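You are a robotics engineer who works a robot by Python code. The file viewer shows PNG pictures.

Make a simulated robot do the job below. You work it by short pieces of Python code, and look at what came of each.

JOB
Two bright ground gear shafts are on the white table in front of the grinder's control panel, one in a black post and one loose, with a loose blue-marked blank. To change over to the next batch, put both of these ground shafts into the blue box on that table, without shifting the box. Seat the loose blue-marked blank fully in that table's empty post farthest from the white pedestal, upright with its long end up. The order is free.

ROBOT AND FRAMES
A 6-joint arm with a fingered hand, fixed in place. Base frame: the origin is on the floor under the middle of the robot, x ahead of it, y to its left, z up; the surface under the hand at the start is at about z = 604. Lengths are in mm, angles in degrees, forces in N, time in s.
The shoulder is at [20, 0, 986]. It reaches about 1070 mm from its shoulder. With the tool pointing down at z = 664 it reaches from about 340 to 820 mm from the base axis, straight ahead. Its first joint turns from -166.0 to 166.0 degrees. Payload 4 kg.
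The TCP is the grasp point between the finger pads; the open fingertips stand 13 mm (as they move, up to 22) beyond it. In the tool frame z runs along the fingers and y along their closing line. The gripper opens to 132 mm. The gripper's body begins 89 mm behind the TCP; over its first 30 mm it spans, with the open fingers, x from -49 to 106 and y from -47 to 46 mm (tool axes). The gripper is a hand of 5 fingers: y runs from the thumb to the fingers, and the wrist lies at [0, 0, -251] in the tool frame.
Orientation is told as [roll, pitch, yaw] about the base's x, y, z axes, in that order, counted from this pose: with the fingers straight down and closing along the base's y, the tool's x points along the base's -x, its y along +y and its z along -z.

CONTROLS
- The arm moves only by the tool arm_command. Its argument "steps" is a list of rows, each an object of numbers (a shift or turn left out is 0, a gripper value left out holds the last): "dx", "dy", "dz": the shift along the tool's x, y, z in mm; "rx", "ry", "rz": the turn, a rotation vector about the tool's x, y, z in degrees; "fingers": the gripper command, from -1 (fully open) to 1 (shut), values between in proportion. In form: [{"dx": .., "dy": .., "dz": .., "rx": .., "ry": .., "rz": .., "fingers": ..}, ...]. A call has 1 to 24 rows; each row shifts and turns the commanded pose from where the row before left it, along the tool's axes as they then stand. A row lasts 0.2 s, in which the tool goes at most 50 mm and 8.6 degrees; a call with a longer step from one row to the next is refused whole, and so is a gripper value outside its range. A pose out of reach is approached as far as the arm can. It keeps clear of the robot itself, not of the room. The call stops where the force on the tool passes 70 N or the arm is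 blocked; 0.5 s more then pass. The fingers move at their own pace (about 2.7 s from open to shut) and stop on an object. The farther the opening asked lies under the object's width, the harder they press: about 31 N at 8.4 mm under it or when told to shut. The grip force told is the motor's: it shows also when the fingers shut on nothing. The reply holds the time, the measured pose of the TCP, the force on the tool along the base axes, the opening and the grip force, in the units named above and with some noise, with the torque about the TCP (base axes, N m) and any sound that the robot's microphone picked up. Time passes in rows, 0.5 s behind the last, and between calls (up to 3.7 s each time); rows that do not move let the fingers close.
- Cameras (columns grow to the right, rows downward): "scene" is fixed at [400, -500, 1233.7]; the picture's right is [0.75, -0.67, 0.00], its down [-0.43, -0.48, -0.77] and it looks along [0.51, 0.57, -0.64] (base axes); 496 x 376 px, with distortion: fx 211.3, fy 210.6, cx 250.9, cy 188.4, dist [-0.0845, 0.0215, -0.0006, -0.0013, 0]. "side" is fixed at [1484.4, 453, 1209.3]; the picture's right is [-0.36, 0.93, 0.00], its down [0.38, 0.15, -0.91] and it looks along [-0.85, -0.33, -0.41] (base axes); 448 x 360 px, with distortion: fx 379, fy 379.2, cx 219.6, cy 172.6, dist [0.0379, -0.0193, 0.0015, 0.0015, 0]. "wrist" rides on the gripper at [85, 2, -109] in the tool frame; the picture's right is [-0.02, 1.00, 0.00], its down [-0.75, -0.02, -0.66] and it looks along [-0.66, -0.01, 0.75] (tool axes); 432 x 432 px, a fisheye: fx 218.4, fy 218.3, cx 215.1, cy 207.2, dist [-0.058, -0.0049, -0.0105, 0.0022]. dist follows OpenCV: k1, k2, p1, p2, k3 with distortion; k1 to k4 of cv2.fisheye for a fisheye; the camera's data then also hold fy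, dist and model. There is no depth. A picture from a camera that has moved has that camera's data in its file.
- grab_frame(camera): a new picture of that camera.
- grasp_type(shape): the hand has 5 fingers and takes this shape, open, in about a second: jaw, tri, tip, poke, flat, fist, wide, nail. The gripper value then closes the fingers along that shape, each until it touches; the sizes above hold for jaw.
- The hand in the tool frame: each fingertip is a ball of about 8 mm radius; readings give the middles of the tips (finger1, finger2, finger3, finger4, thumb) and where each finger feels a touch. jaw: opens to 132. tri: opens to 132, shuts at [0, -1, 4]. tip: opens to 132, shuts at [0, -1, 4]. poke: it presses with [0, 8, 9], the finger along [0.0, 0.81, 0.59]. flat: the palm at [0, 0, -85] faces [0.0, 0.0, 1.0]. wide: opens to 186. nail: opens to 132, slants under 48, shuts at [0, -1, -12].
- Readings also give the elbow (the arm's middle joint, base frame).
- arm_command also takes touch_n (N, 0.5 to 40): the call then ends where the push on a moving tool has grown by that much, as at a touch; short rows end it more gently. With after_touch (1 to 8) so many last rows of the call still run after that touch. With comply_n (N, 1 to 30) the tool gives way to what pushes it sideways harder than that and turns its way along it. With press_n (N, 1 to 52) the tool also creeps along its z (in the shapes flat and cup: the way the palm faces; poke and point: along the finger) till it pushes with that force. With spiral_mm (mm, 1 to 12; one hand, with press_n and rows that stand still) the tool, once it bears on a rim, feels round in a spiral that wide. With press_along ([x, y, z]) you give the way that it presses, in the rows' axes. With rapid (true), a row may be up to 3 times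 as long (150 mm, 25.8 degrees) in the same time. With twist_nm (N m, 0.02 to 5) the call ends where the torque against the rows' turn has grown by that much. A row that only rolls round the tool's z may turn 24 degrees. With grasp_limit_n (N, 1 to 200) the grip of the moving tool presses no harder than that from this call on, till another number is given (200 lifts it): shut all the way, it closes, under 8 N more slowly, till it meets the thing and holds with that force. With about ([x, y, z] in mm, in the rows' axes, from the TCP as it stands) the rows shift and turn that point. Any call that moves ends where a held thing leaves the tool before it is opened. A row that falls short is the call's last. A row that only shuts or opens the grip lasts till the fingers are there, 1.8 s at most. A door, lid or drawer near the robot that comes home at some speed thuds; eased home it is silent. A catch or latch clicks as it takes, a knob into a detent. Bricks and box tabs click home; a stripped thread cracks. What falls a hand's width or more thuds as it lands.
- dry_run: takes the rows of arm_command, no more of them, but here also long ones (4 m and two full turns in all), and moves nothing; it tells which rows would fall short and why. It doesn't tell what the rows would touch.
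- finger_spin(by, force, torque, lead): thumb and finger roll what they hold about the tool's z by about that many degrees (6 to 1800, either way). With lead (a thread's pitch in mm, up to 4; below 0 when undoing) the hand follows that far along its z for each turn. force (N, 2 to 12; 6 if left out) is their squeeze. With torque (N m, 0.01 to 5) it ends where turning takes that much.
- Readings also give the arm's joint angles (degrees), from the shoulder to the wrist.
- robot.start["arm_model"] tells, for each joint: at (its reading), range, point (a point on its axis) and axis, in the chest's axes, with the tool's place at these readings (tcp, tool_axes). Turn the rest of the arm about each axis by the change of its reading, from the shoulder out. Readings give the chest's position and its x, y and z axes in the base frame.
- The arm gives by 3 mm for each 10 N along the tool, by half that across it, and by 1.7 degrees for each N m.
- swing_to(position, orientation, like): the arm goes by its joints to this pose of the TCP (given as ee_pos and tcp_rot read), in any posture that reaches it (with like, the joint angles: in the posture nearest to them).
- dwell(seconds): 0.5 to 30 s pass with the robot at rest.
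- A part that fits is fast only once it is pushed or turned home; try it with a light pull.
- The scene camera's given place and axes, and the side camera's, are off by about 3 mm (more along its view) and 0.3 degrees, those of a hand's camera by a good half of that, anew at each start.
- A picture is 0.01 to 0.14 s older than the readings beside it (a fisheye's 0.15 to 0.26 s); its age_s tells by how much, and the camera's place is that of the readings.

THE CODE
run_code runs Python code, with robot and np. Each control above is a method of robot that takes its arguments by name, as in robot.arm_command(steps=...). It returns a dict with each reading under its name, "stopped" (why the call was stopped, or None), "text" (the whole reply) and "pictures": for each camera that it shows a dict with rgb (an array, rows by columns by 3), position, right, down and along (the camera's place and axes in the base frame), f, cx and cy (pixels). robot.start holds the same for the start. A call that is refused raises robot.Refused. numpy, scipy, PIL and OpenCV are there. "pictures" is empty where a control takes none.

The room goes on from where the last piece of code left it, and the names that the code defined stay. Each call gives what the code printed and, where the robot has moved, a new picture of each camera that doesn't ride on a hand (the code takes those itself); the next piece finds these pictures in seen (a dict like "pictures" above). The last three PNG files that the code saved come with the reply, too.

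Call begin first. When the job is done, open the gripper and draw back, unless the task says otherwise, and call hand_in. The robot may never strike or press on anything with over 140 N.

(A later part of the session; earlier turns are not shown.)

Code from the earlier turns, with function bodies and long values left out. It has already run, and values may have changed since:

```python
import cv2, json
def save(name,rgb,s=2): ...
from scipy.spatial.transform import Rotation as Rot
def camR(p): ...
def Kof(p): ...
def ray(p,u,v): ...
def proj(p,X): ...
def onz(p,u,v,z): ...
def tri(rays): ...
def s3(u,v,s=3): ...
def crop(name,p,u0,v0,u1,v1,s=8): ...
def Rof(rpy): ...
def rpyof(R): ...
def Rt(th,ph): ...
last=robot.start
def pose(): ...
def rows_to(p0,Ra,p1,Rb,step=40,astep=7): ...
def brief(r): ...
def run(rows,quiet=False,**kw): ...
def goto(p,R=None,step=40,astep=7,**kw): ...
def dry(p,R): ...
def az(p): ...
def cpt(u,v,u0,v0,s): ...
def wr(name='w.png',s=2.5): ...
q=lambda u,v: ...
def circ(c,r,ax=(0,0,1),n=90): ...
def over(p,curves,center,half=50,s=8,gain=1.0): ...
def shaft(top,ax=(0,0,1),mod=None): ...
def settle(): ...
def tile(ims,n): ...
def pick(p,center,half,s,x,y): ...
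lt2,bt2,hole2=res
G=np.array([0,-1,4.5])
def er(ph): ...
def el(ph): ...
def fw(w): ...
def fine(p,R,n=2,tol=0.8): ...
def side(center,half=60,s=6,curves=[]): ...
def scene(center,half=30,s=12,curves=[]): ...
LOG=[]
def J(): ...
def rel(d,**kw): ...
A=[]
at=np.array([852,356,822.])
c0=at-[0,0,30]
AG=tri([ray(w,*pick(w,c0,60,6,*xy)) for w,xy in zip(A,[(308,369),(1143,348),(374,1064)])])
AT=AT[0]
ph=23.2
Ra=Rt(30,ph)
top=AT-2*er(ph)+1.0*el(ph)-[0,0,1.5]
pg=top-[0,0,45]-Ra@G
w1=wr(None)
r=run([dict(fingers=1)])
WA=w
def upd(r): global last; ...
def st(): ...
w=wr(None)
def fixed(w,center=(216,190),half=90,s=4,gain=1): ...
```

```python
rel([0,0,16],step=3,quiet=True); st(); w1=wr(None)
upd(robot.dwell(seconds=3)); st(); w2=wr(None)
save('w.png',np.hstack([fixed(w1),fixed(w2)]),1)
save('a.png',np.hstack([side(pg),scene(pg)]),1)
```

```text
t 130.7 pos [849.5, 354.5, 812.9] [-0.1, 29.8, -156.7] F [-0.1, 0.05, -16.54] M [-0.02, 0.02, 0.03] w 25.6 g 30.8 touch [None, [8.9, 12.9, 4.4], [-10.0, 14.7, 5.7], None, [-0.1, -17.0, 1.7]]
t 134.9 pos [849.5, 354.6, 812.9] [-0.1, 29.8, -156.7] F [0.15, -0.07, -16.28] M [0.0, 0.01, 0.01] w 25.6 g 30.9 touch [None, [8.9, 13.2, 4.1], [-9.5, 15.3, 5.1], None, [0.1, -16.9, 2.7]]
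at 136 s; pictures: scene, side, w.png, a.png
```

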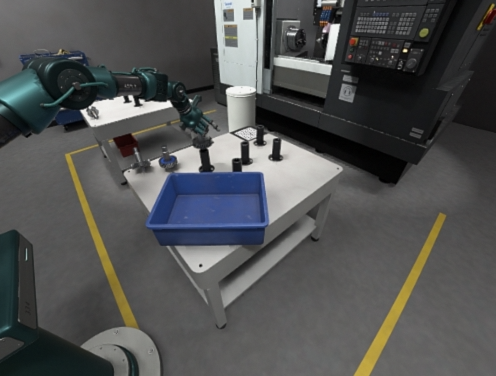

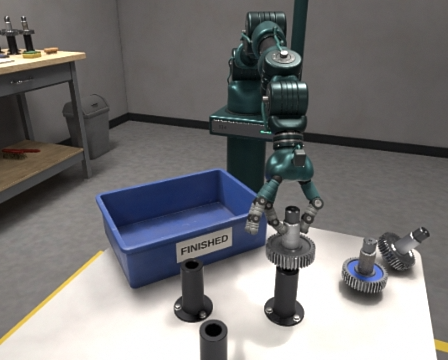

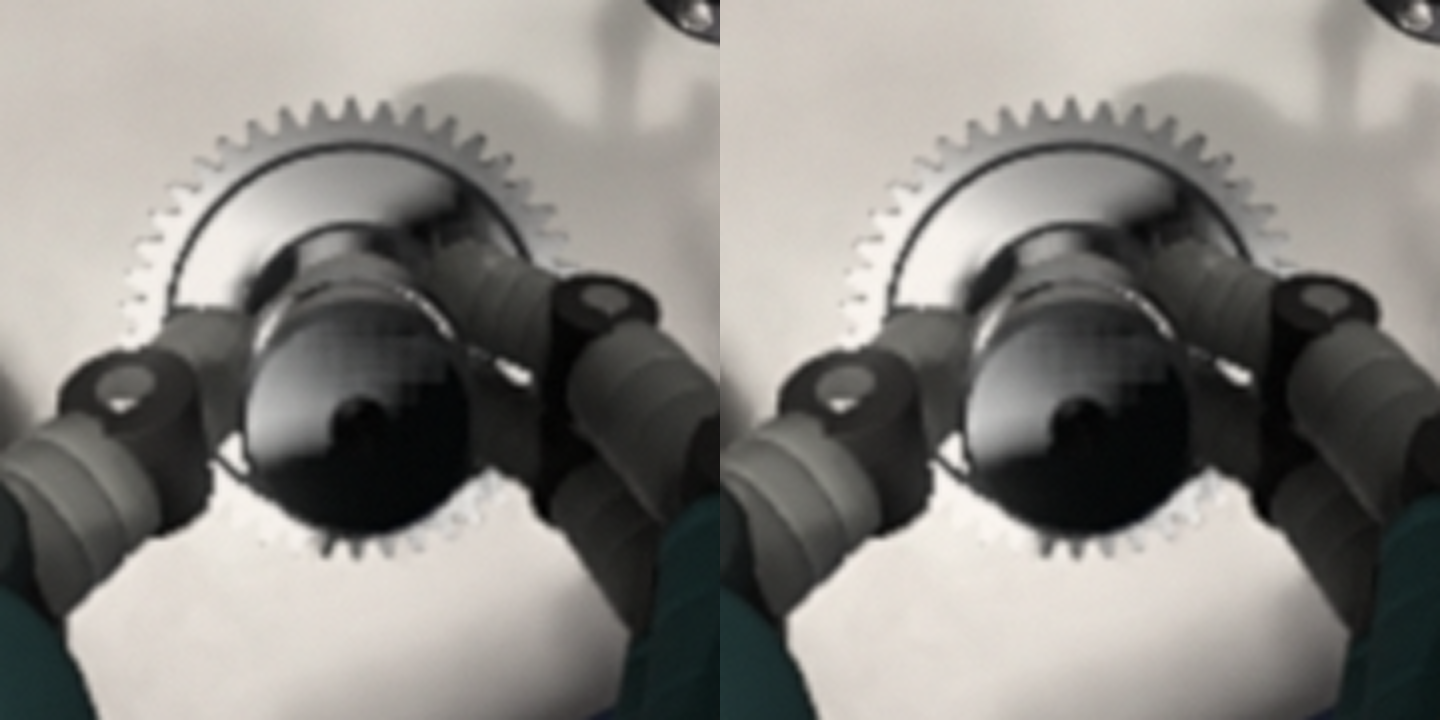

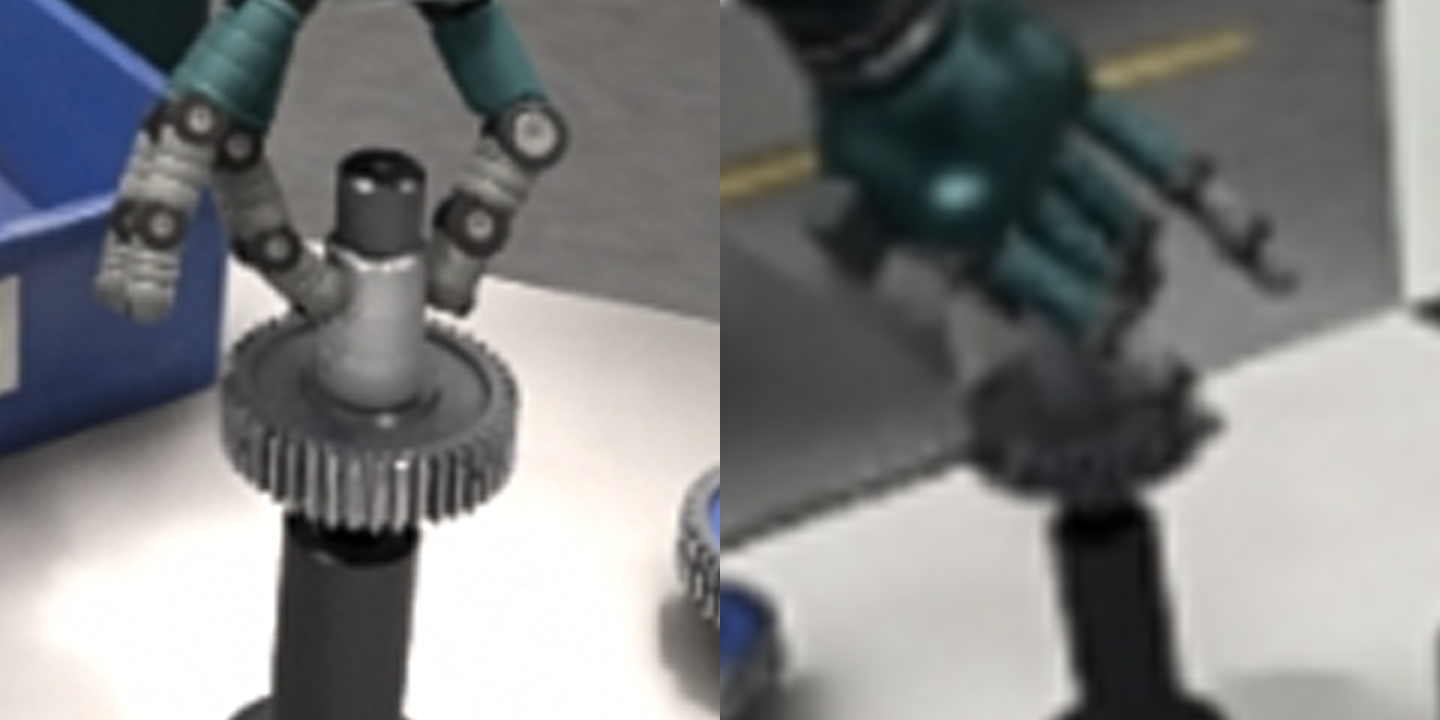

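```python
def rows_path(poses):
    rows=[]
    for (p0,Ra),(p1,Rb) in zip(poses[:-1],poses[1:]):
        d=Ra.T@(p1-p0); w=np.degrees(Rot.from_matrix(Ra.T@Rb).as_rotvec())
        rows.append(dict(dx=float(d[0]),dy=float(d[1]),dz=float(d[2]),rx=float(w[0]),ry=float(w[1]),rz=float(w[2])))
    return rows
def smooth(p1,Rb=None,step=14,astep=2.5,**kw):
    p0,Ra=pose(); p1=np.array(p1,float); Rb=Ra if Rb is None else Rb
    rv=Rot.from_matrix(Ra.T@Rb).as_rotvec()
    n=int(min(24,max(3,np.ceil(np.linalg.norm(p1-p0)/step),np.ceil(np.degrees(np.linalg.norm(rv))/astep))))
    s=(1-np.cos(np.linspace(0,np.pi,n+1)))/2
    return run(rows_path([(p0+(p1-p0)*t,Ra@Rot.from_rotvec(rv*t).as_matrix()) for t in s]),**kw)
def azs(p): return float(np.degrees(np.arctan2(p[1],p[0]-20)))
smooth(pose()[0]+[0,0,32],step=6); st()
tg=np.array([755,25,845.])
smooth(tg,Rt(30,azs(tg))); st(); print(J())
w=wr('w.png')
```

```text
t 137.1 pos [853.5, 354.6, 844.0] rot [-0.1, 29.8, -156.7] F [0.0, -0.7, -16.9] M [-0.1, 0.02, -0.05] w 25.7 g 31.6 stop None
t 137.7 pos [853.5, 354.6, 844.0] [-0.1, 29.8, -156.7] F [-0.31, 0.21, -16.26] M [-0.04, 0.04, -0.01] w 25.7 g 30.9 touch [None, [9.5, 12.2, 4.0], [-10.9, 14.4, 6.0], None, [-0.2, -17.0, 2.2]]
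t 142.9 pos [752.8, 23.9, 845.9] rot [-0.3, 30.2, -178.5] F [0.9, -0.3, -16.0] M [-0.04, 0.03, 0.02] w 25.6 g 31.1 stop None
t 143.5 pos [752.7, 24.3, 845.8] [-0.3, 30.2, -178.4] F [-0.28, 0.36, -15.98] M [-0.04, 0.06, 0.0] w 25.6 g 30.6 touch [None, [9.1, 14.7, 4.3], [-9.5, 14.4, 6.3], None, [-0.7, -17.3, 3.3]]
[-1.9, 41.9, 0.0, 95.2, 0.0, 12.7, 90.4]
at 144 s; pictures: scene, side, w.png
```

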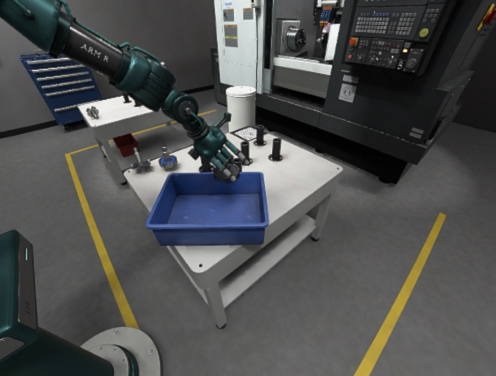

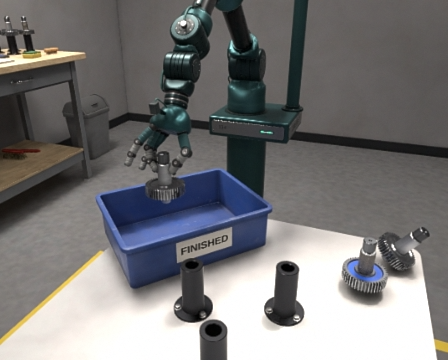

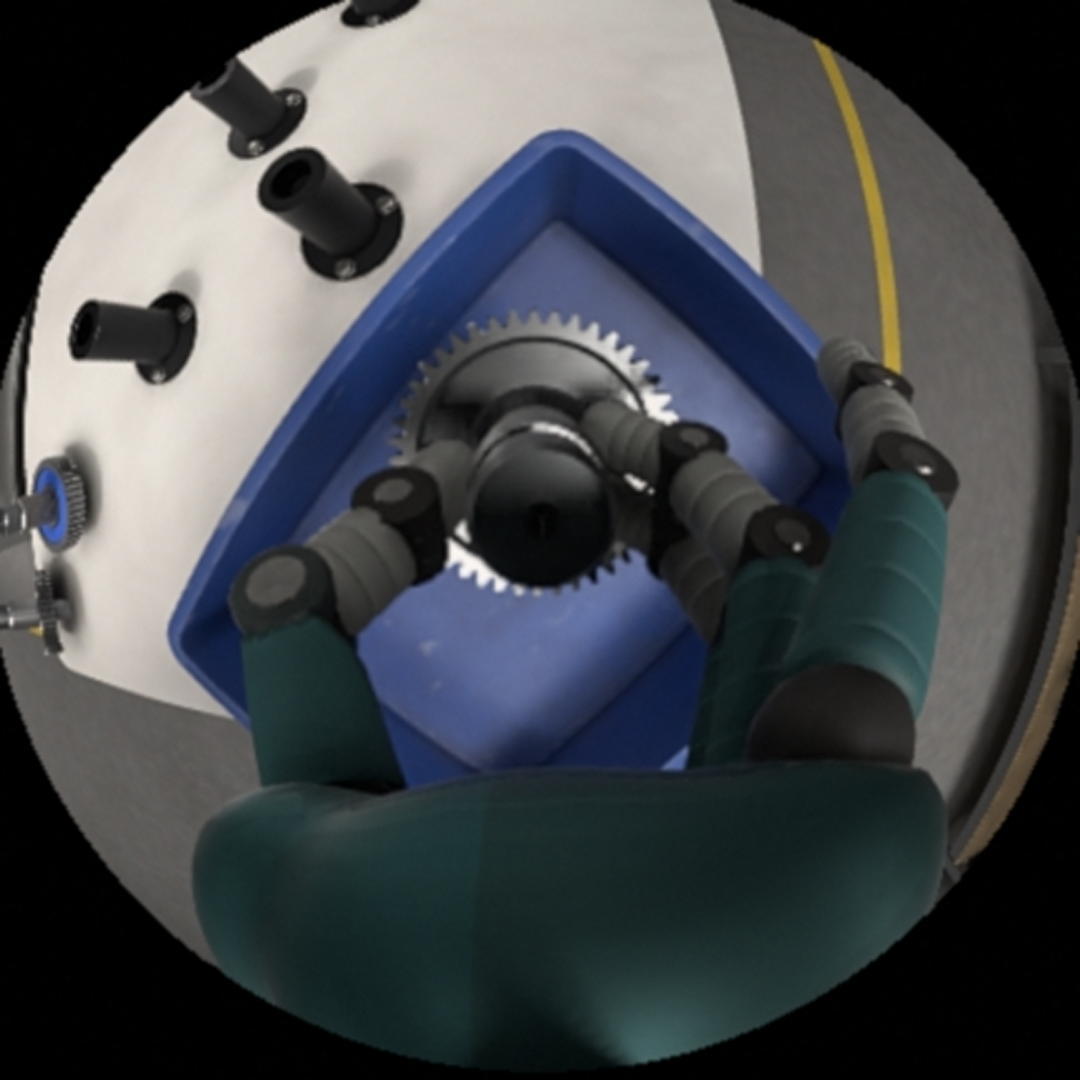

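```python
WB=w
print('rim',onz(w,*q(562,130),722),onz(w,*q(168,635),722),'floor',onz(w,*q(558,220),608),onz(w,*q(820,467),608),onz(w,*q(480,765),608))
BOX0={c:robot.grab_frame(camera=c)['pictures'][c] for c in ['scene','side']}
save('b.png',side(pose()[0]-[0,0,30],40,10),1)
tg=np.array([752,25,715.])
smooth(tg,Rt(27,azs(tg)),step=8); st(); print(J())
r=rel([0,0,-28],step=2,touch_n=6); st(); print(J())
w=wr('w.png')
```

```text
rim [930.4  15.5 722. ] [639.2 270.8 722. ] floor [915.6  15.6 608. ] [ 742.3 -187.6  608. ] [485.4  74.5 608. ]
t 147.8 pos [750.6, 24.2, 714.4] rot [0.5, 26.8, -177.6] F [-0.3, 0.0, -16.4] M [-0.02, 0.03, 0.03] w 25.6 g 30.7 stop None
t 148.4 pos [750.5, 24.1, 714.6] [0.5, 26.8, -177.6] F [-0.02, 0.19, -16.47] M [-0.02, 0.0, -0.01] w 25.6 g 30.4 touch [None, [9.5, 14.2, 3.7], [-9.5, 14.8, 6.5], None, [0.1, -17.1, 2.3]]
[-2.1, 54.1, 0.0, 93.5, 0.4, 5.4, 89.8]
  >> ["stopped in row 12: the force on the tool changed by as much as was asked; the commanded pose now lies on the row's line, as far along as the tool got"]
t 151.2 pos [750.6, 24.2, 697.0] rot [0.5, 26.7, -177.6] F [-1.4, -0.7, -15.1] M [-0.02, 0.06, -0.01] w 25.6 g 31.3 stop stopped in row 12: the force on the tool changed by as much as was asked; the commanded pose now lies on the row's line, as far along as the tool got
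t 151.8 pos [751.1, 24.1, 697.0] [0.5, 26.7, -177.7] F [-0.25, -0.11, -15.28] M [-0.04, 0.06, 0.03] w 25.6 g 30.7 touch [None, [8.4, 14.4, 3.5], [-10.0, 14.3, 6.0], None, [1.2, -16.8, 3.0]]
[-2.1, 55.9, 0.0, 93.2, 0.4, 4.1, 89.8]
at 152 s; pictures: scene, side, b.png, w.png
```

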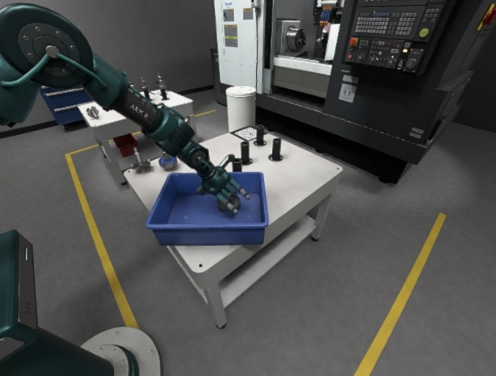

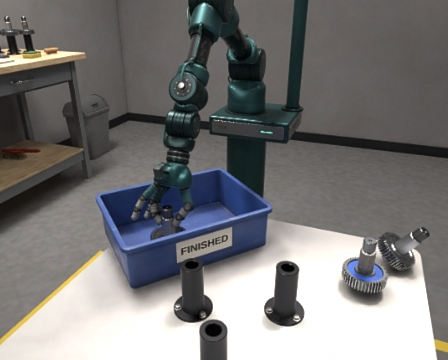

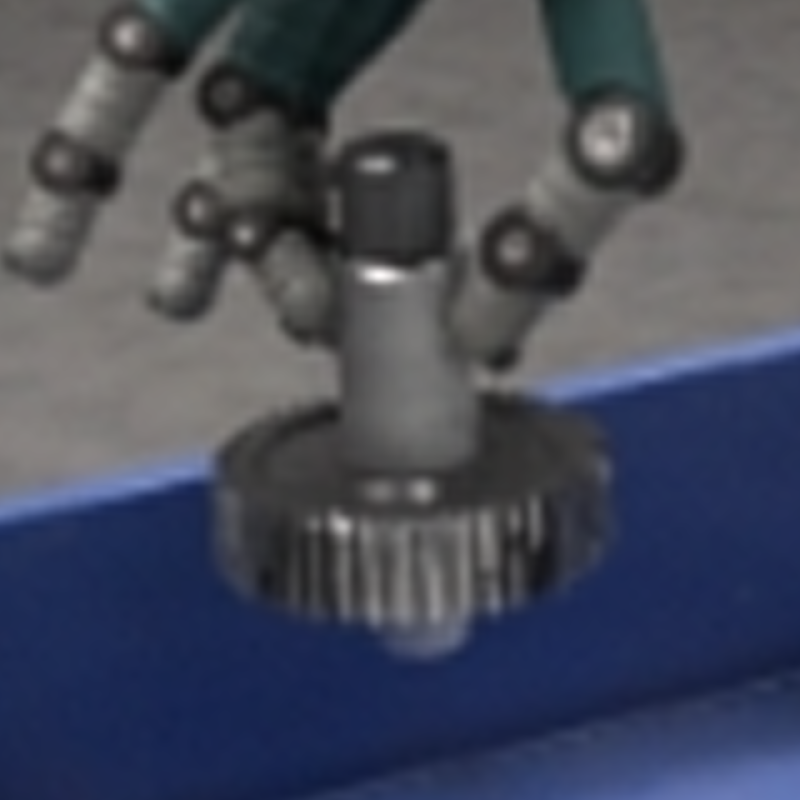

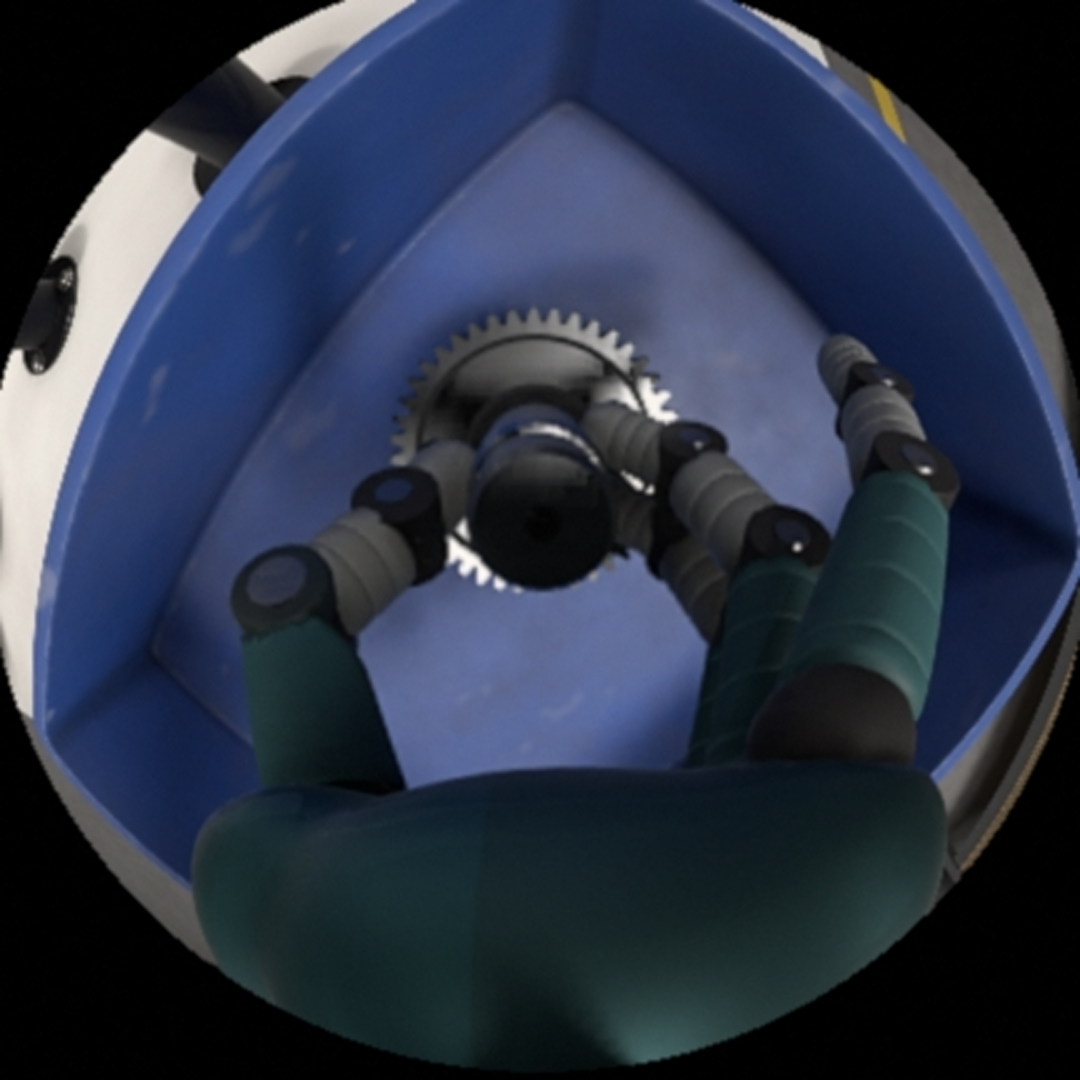

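```python
def Fz(): return last['mean force'][2]
def unload(n=8,d=1.5,lim=-2):
    for i in range(n):
        if Fz()>lim: break
        rel([0,0,-d],quiet=True); st()
unload()
run([dict(fingers=fw(36))]); st()
run([dict(fingers=fw(70))]); st()
w=wr('w.png')
```

```text
t 153.3 pos [750.4, 25.2, 697.4] [0.4, 26.8, -177.7] F [0.1, 0.86, -11.54] M [0.02, 0.03, 0.01] w 25.6 g 31.0 touch [None, [8.9, 13.9, 4.5], [-9.6, 14.6, 6.5], None, [0.0, -16.5, 3.3]]
t 154.2 pos [751.2, 26.2, 697.2] [0.5, 27.0, -177.7] F [1.13, 0.7, -6.96] M [0.0, -0.01, 0.0] w 25.6 g 30.9 touch [None, [8.8, 13.7, 4.0], [-10.0, 14.0, 6.3], None, [-0.7, -17.4, 2.9]]
t 155.3 pos [749.6, 25.9, 697.6] [0.4, 27.0, -177.7] F [1.08, 1.26, -1.35] M [0.0, 0.02, -0.01] w 25.7 g 30.5 touch [None, [9.2, 14.6, 4.6], [-10.1, 13.4, 6.5], None, [0.4, -17.0, 1.8]]
t 158.2 pos [747.3, 24.1, 697.8] rot [0.4, 27.0, -177.7] F [0.5, -0.3, -1.0] M [0.01, 0.02, -0.01] w 38.8 g 0.0 stop None
t 158.8 pos [747.3, 24.1, 697.7] [0.4, 27.0, -177.7] F [0.11, 0.03, -0.06] M [0.02, -0.01, -0.02] w 38.8 g 0.0 touch None
t 160.0 pos [747.3, 24.1, 697.7] rot [0.4, 27.0, -177.7] F [-0.4, 0.1, -0.5] M [-0.01, -0.03, 0.01] w 69.4 g 0.0 stop None
t 160.6 pos [747.3, 24.1, 697.7] [0.4, 27.0, -177.7] F [-0.04, -0.29, 0.01] M [0.0, 0.03, 0.01] w 69.5 g 0.1 touch None
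at 161 s; pictures: scene, side, w.png
```

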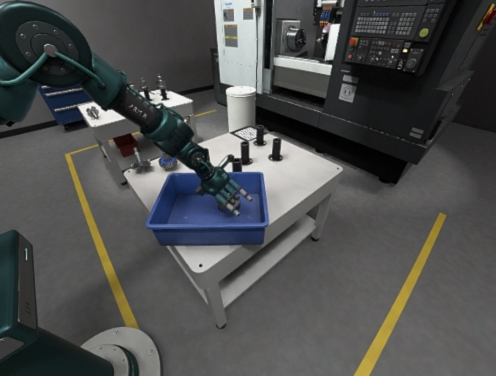

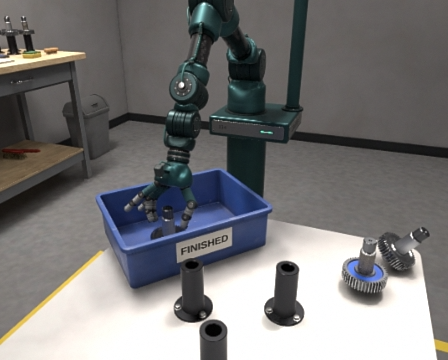

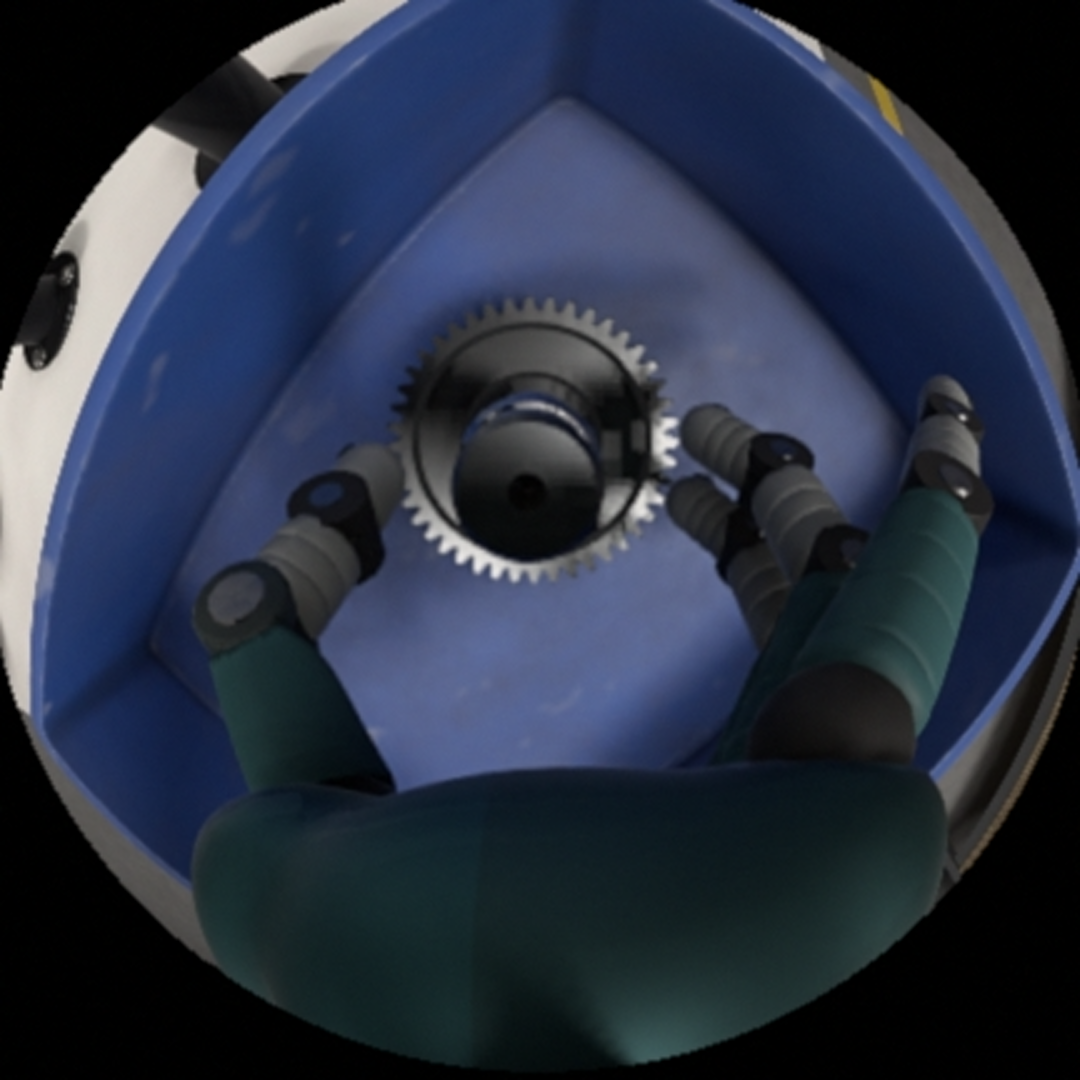

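```python
rel([0,0,90],step=12); settle()
smooth([760,30,900],step=30); settle()
B=[]
for p in [(880,230,830),(880,110,830),(912,170,815),(912,170,790)]:
    R=Rt(30,azs(p))
    if p[2]==830 and not B: smooth((880,230,900),R,step=30); settle()
    smooth(p,R,step=25,quiet=True); settle(); w=wr(None); B.append(w); print(w['ee'][0],last['tcp_rot'],J())
pb=np.array([916,170.5,717.])
save('a.png',tile([over(w,[circ(pb,23.8),circ(pb,14.2)],pb,35,10,gain=2) for w in B],2),1)
```

```text
t 163.2 pos [750.1, 24.6, 783.6] rot [0.4, 27.0, -177.7] F [-0.4, 1.4, 0.5] M [0.01, 0.0, 0.03] w 69.5 g 0.0 stop None
t 165.1 pos [759.8, 29.6, 900.9] rot [0.4, 26.9, -177.7] F [0.1, -0.3, -0.2] M [-0.02, 0.03, 0.02] w 69.5 g 0.0 stop None
t 167.9 pos [882.1, 230.0, 898.0] rot [0.0, 29.9, -165.2] F [0.0, 0.8, 0.2] M [0.01, -0.02, -0.02] w 69.7 g 0.1 stop None
[878.4 230.6 831. ] [-0.1, 29.9, -165.2] [-15.1, 62.5, 0.0, 51.7, 0.1, 35.9, 90.3]
[881.3 109.2 830.2] [-0.1, 30.1, -172.6] [-7.3, 58.9, 0.0, 60.3, 0.0, 30.7, 89.9]
[911.9 171.1 814. ] [0.1, 29.9, -169.6] [-11.0, 67.2, 0.0, 44.0, 0.4, 38.8, 90.2]
[911.3 168.6 790.4] [-0.1, 29.9, -169.0] [-10.7, 68.9, 0.0, 44.3, -0.1, 36.8, 89.9]
at 178 s; pictures: scene, side, a.png
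```

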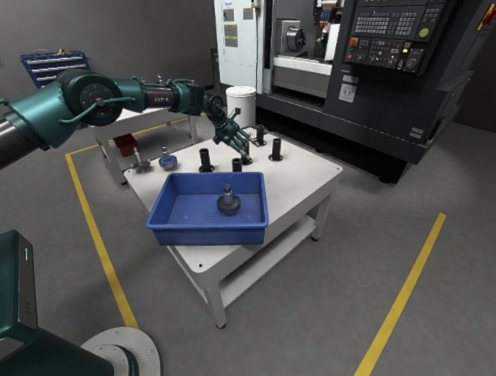

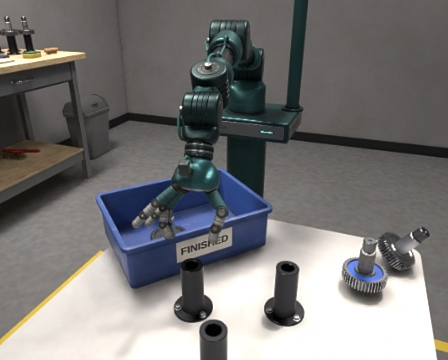

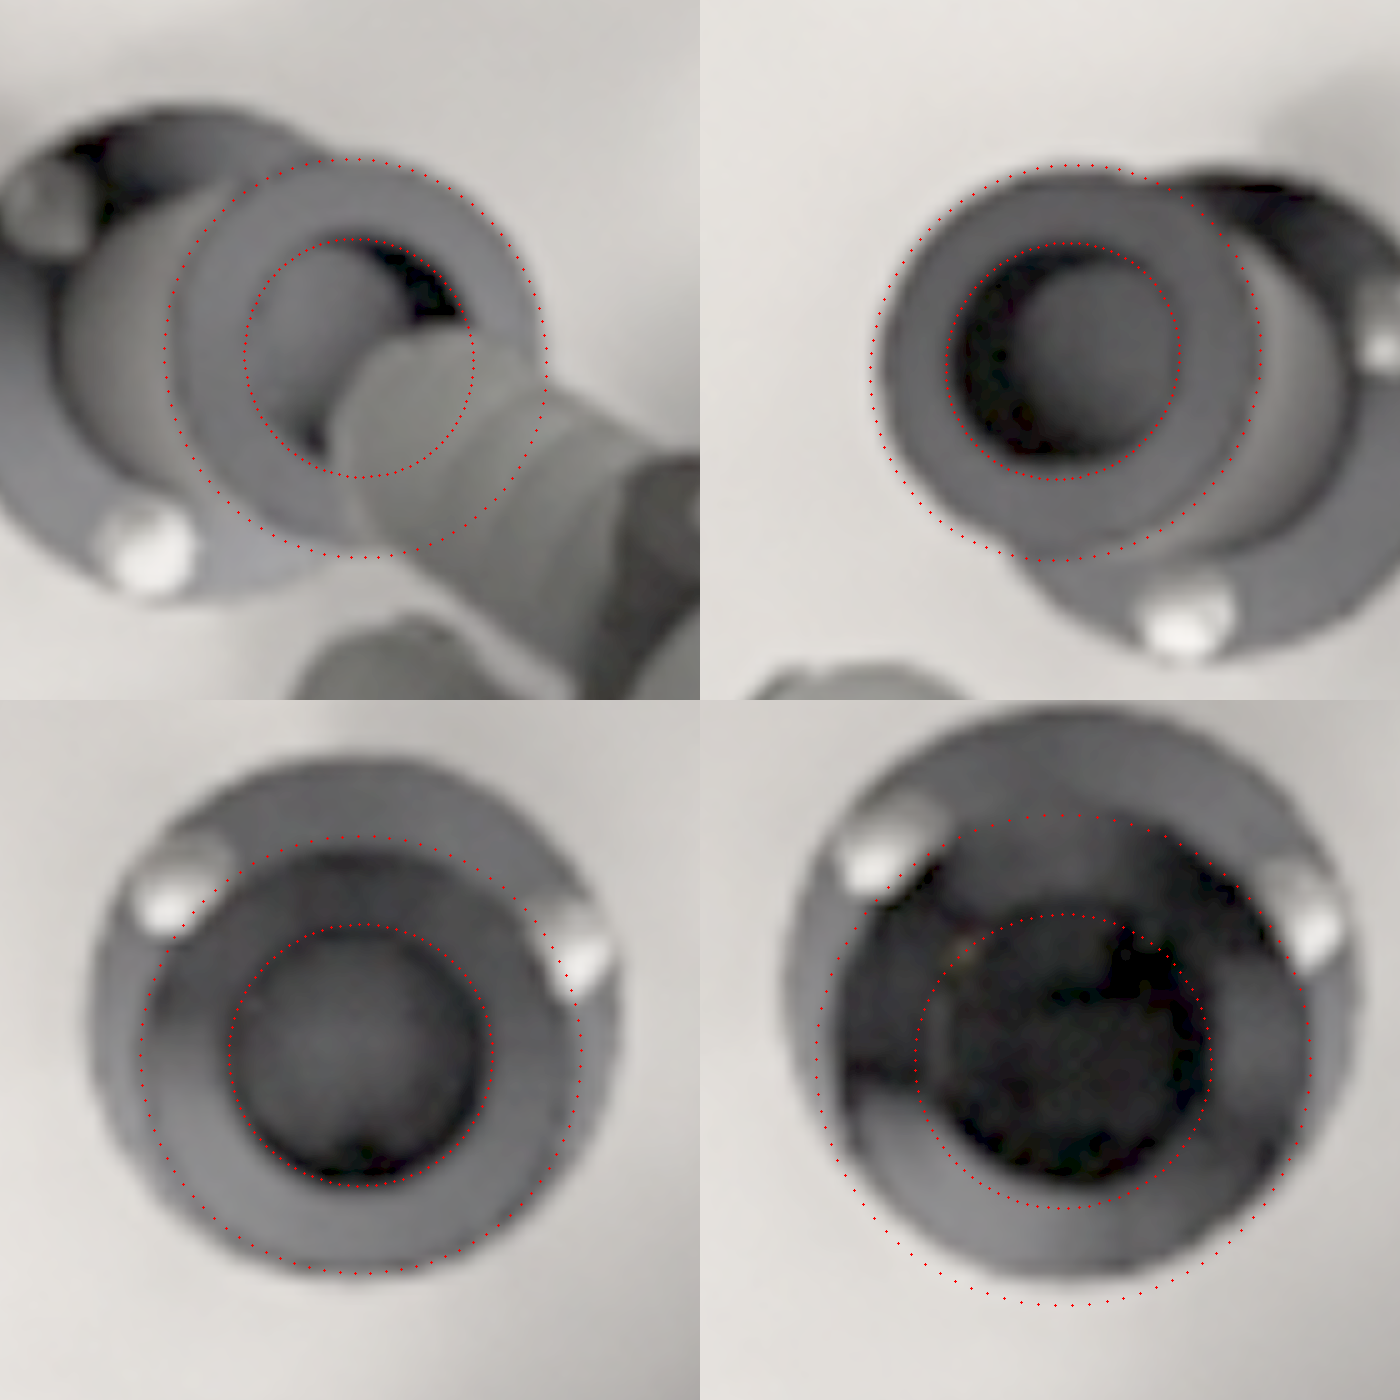

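```python
smooth([900,168,890],step=25,quiet=True); settle()
ph=azs(bt2); Rb=Rt(30,ph)
smooth([712,505,890],Rb,step=25,quiet=True); settle()
run([dict(fingers=fw(80))],quiet=True)
top=bt2-2*er(ph)+1.0*el(ph)-[0,0,1.5]
pg=top-[0,0,45]-Rb@G
smooth(pg+[0,0,90],Rb,quiet=True); fine(pg+[0,0,90],Rb)
w=wr('w.png'); print(J())
save('a.png',over(w,shaft(bt2)+[[bt2]],bt2,55,8),1)
```

```text
t 190.0 pos [709.3, 504.1, 782.4] rot [0.0, 29.6, -143.7] F [0.3, -0.3, -0.2] M [-0.02, 0.0, -0.01] w 77.6 g 0.0 stop None
[-36.1, 60.4, 0.0, 65.1, -0.1, 25.0, 89.8]
at 191 s; pictures: scene, side, w.png, a.png
```

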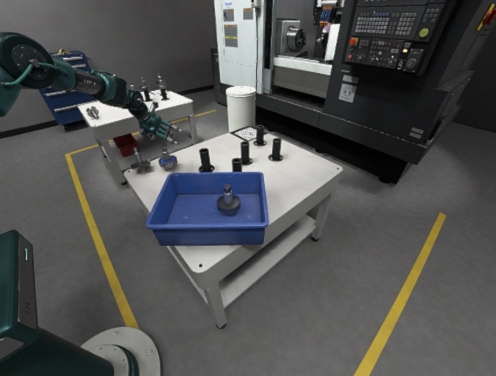

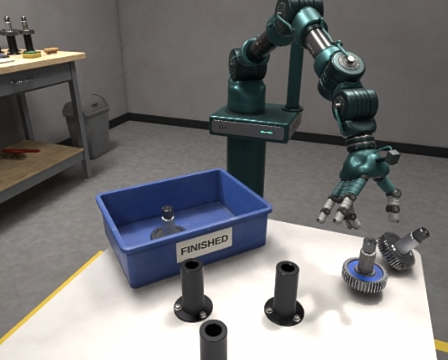

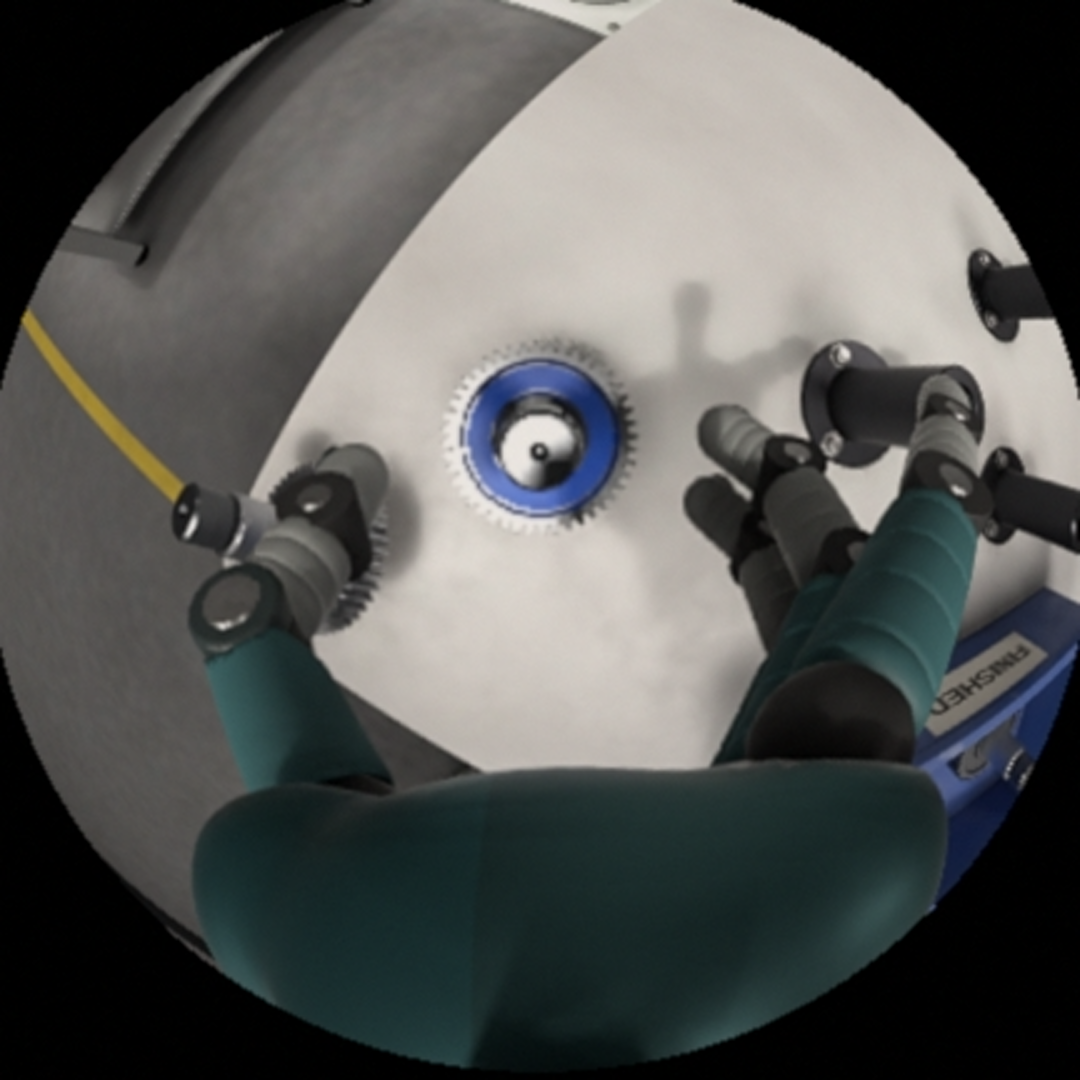

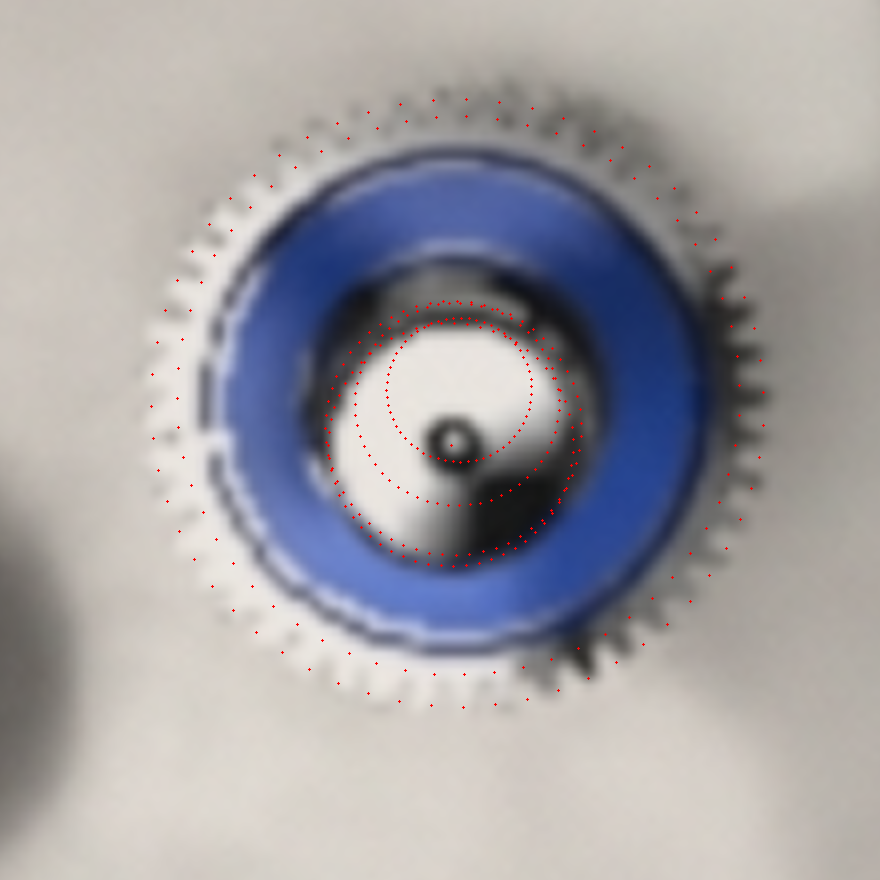

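```python
ims=[]
for h in [55,25,0]:
    r=goto(pg+[0,0,h],Rb,step=5,touch_n=2.5); w=wr(None); ims.append(over(w,[[bt2],circ(bt2-[0,0,82],47)],bt2-[0,0,40],90,4))
    if r['stopped']: break
ims.append(side(pg))
save('a.png',tile(ims,2),1); print(pg,J())
```

```text
t 192.7 pos [710.5, 503.7, 748.4] rot [-0.1, 29.9, -143.6] F [0.8, 1.3, -0.3] M [-0.01, 0.0, -0.01] w 77.6 g 0.0 stop None
t 195.2 pos [711.6, 502.4, 714.8] rot [-0.1, 30.0, -144.1] F [0.2, -0.4, -0.1] M [0.02, -0.02, -0.03] w 77.6 g 0.1 stop None
t 197.3 pos [708.1, 504.7, 693.8] rot [-0.1, 30.0, -144.1] F [-0.1, 0.4, -0.1] M [0.04, 0.0, 0.03] w 77.6 g 0.1 stop None
[710.1 503.9 692. ] [-36.3, 67.7, 0.0, 64.4, 0.1, 17.9, 90.3]
at 198 s; pictures: scene, side, a.png
```

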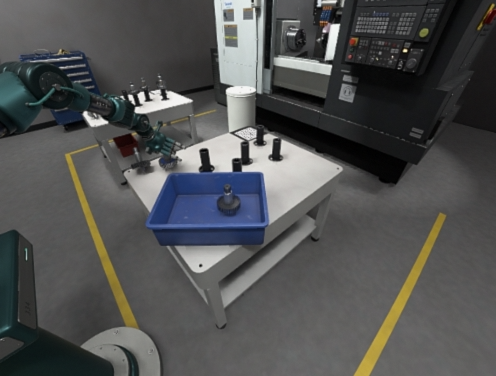

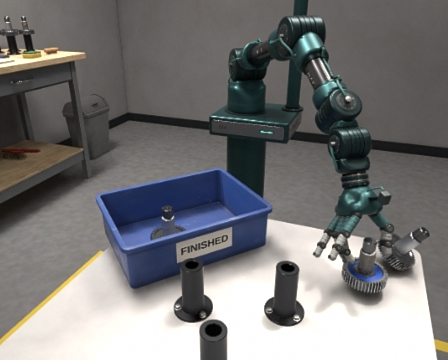

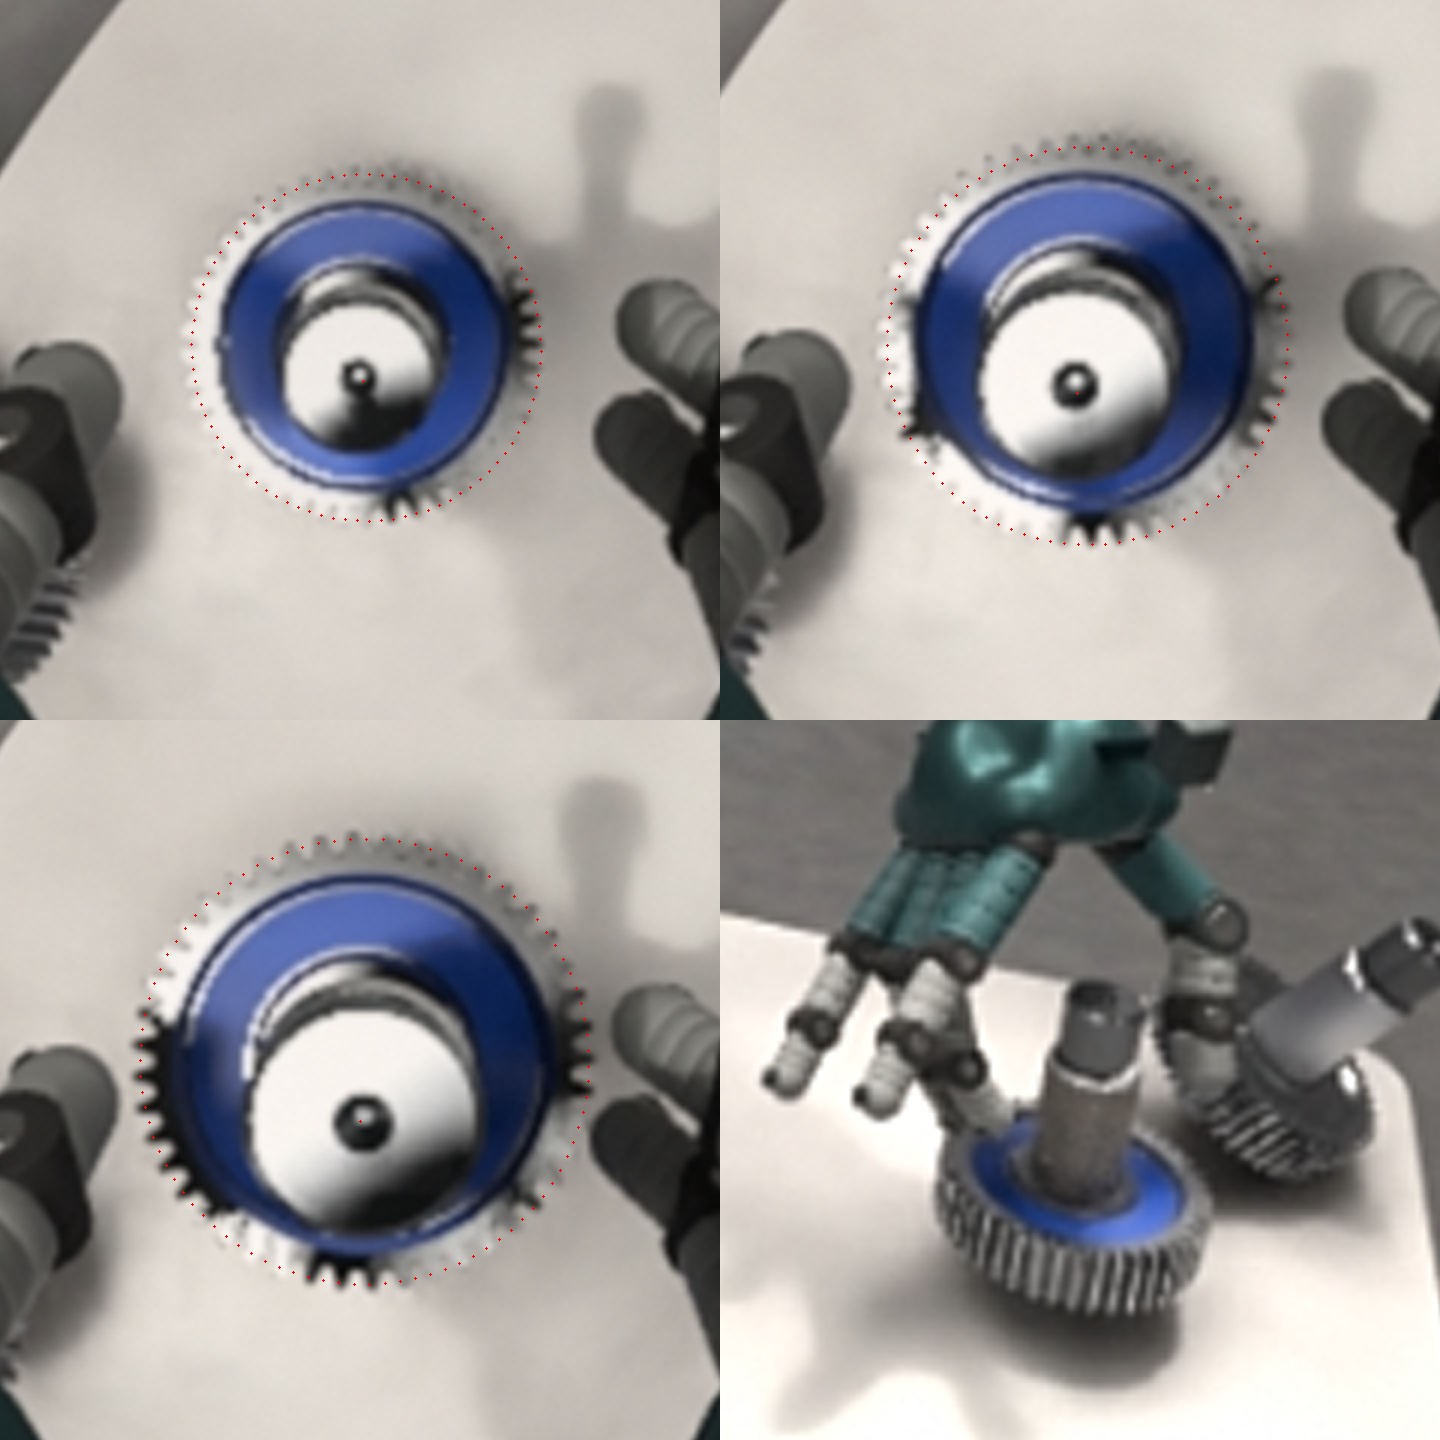

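```python
rel(-1.3*el(ph)+0.7*er(ph)); st()
ims=[]
run([dict(fingers=fw(56))],quiet=True); w=wr(None); ims.append(fixed(w))
run([dict(fingers=fw(42))],quiet=True); w=wr(None); ims.append(fixed(w)); WBL0=w; st()
run([dict(fingers=1)],grasp_limit_n=6); st(); w=wr(None); ims.append(fixed(w))
run([dict(fingers=1)],grasp_limit_n=200); st(); st(); w=wr(None); ims.append(fixed(w)); WBL1=w
save('a.png',tile(ims,2),1)
```

```text
t 198.6 pos [710.6, 504.7, 693.4] rot [-0.1, 30.0, -144.1] F [0.2, 1.0, 0.1] M [-0.02, -0.01, 0.01] w 77.6 g 0.2 stop None
t 199.2 pos [710.6, 504.8, 693.6] [-0.1, 30.0, -144.1] F [-0.11, -0.1, 0.19] M [-0.02, 0.0, 0.02] w 77.6 g 0.0 touch None
t 203.3 pos [710.6, 504.8, 693.6] [-0.1, 30.0, -144.1] F [-0.47, -0.13, -0.1] M [0.01, -0.01, 0.01] w 41.5 g 0.1 touch None
t 204.9 pos [710.6, 504.7, 693.6] rot [-0.1, 30.0, -144.1] F [-0.3, 1.1, -0.1] M [0.02, -0.01, 0.01] w 27.8 g 6.1 stop None
t 205.5 pos [710.7, 504.6, 693.6] [-0.1, 30.0, -144.1] F [-0.3, 0.85, -0.19] M [-0.03, 0.0, -0.01] w 27.7 g 6.4 touch [None, [9.4, 14.9, 2.5], [-9.1, 15.2, 6.2], None, [-0.2, -17.0, 2.8]]
t 206.7 pos [710.7, 504.6, 693.3] rot [0.0, 29.9, -144.0] F [-0.2, 0.8, 0.1] M [-0.08, 0.02, 0.01] w 26.5 g 31.4 stop None
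t 207.3 pos [710.7, 504.7, 693.3] [0.0, 29.9, -144.0] F [-0.27, 0.91, 0.04] M [-0.08, -0.01, -0.02] w 26.5 g 30.5 touch [None, [8.5, 15.1, 3.6], [-10.1, 14.8, 5.8], None, [0.4, -16.2, 2.1]]
t 207.9 pos [710.7, 504.7, 693.3] [0.0, 29.9, -144.0] F [-0.16, 1.03, 0.23] M [-0.05, -0.02, -0.04] w 26.5 g 31.1 touch [None, [9.0, 15.4, 3.9], [-9.5, 15.1, 5.9], None, [0.7, -15.8, 2.2]]
at 209 s; pictures: scene, side, a.png
```

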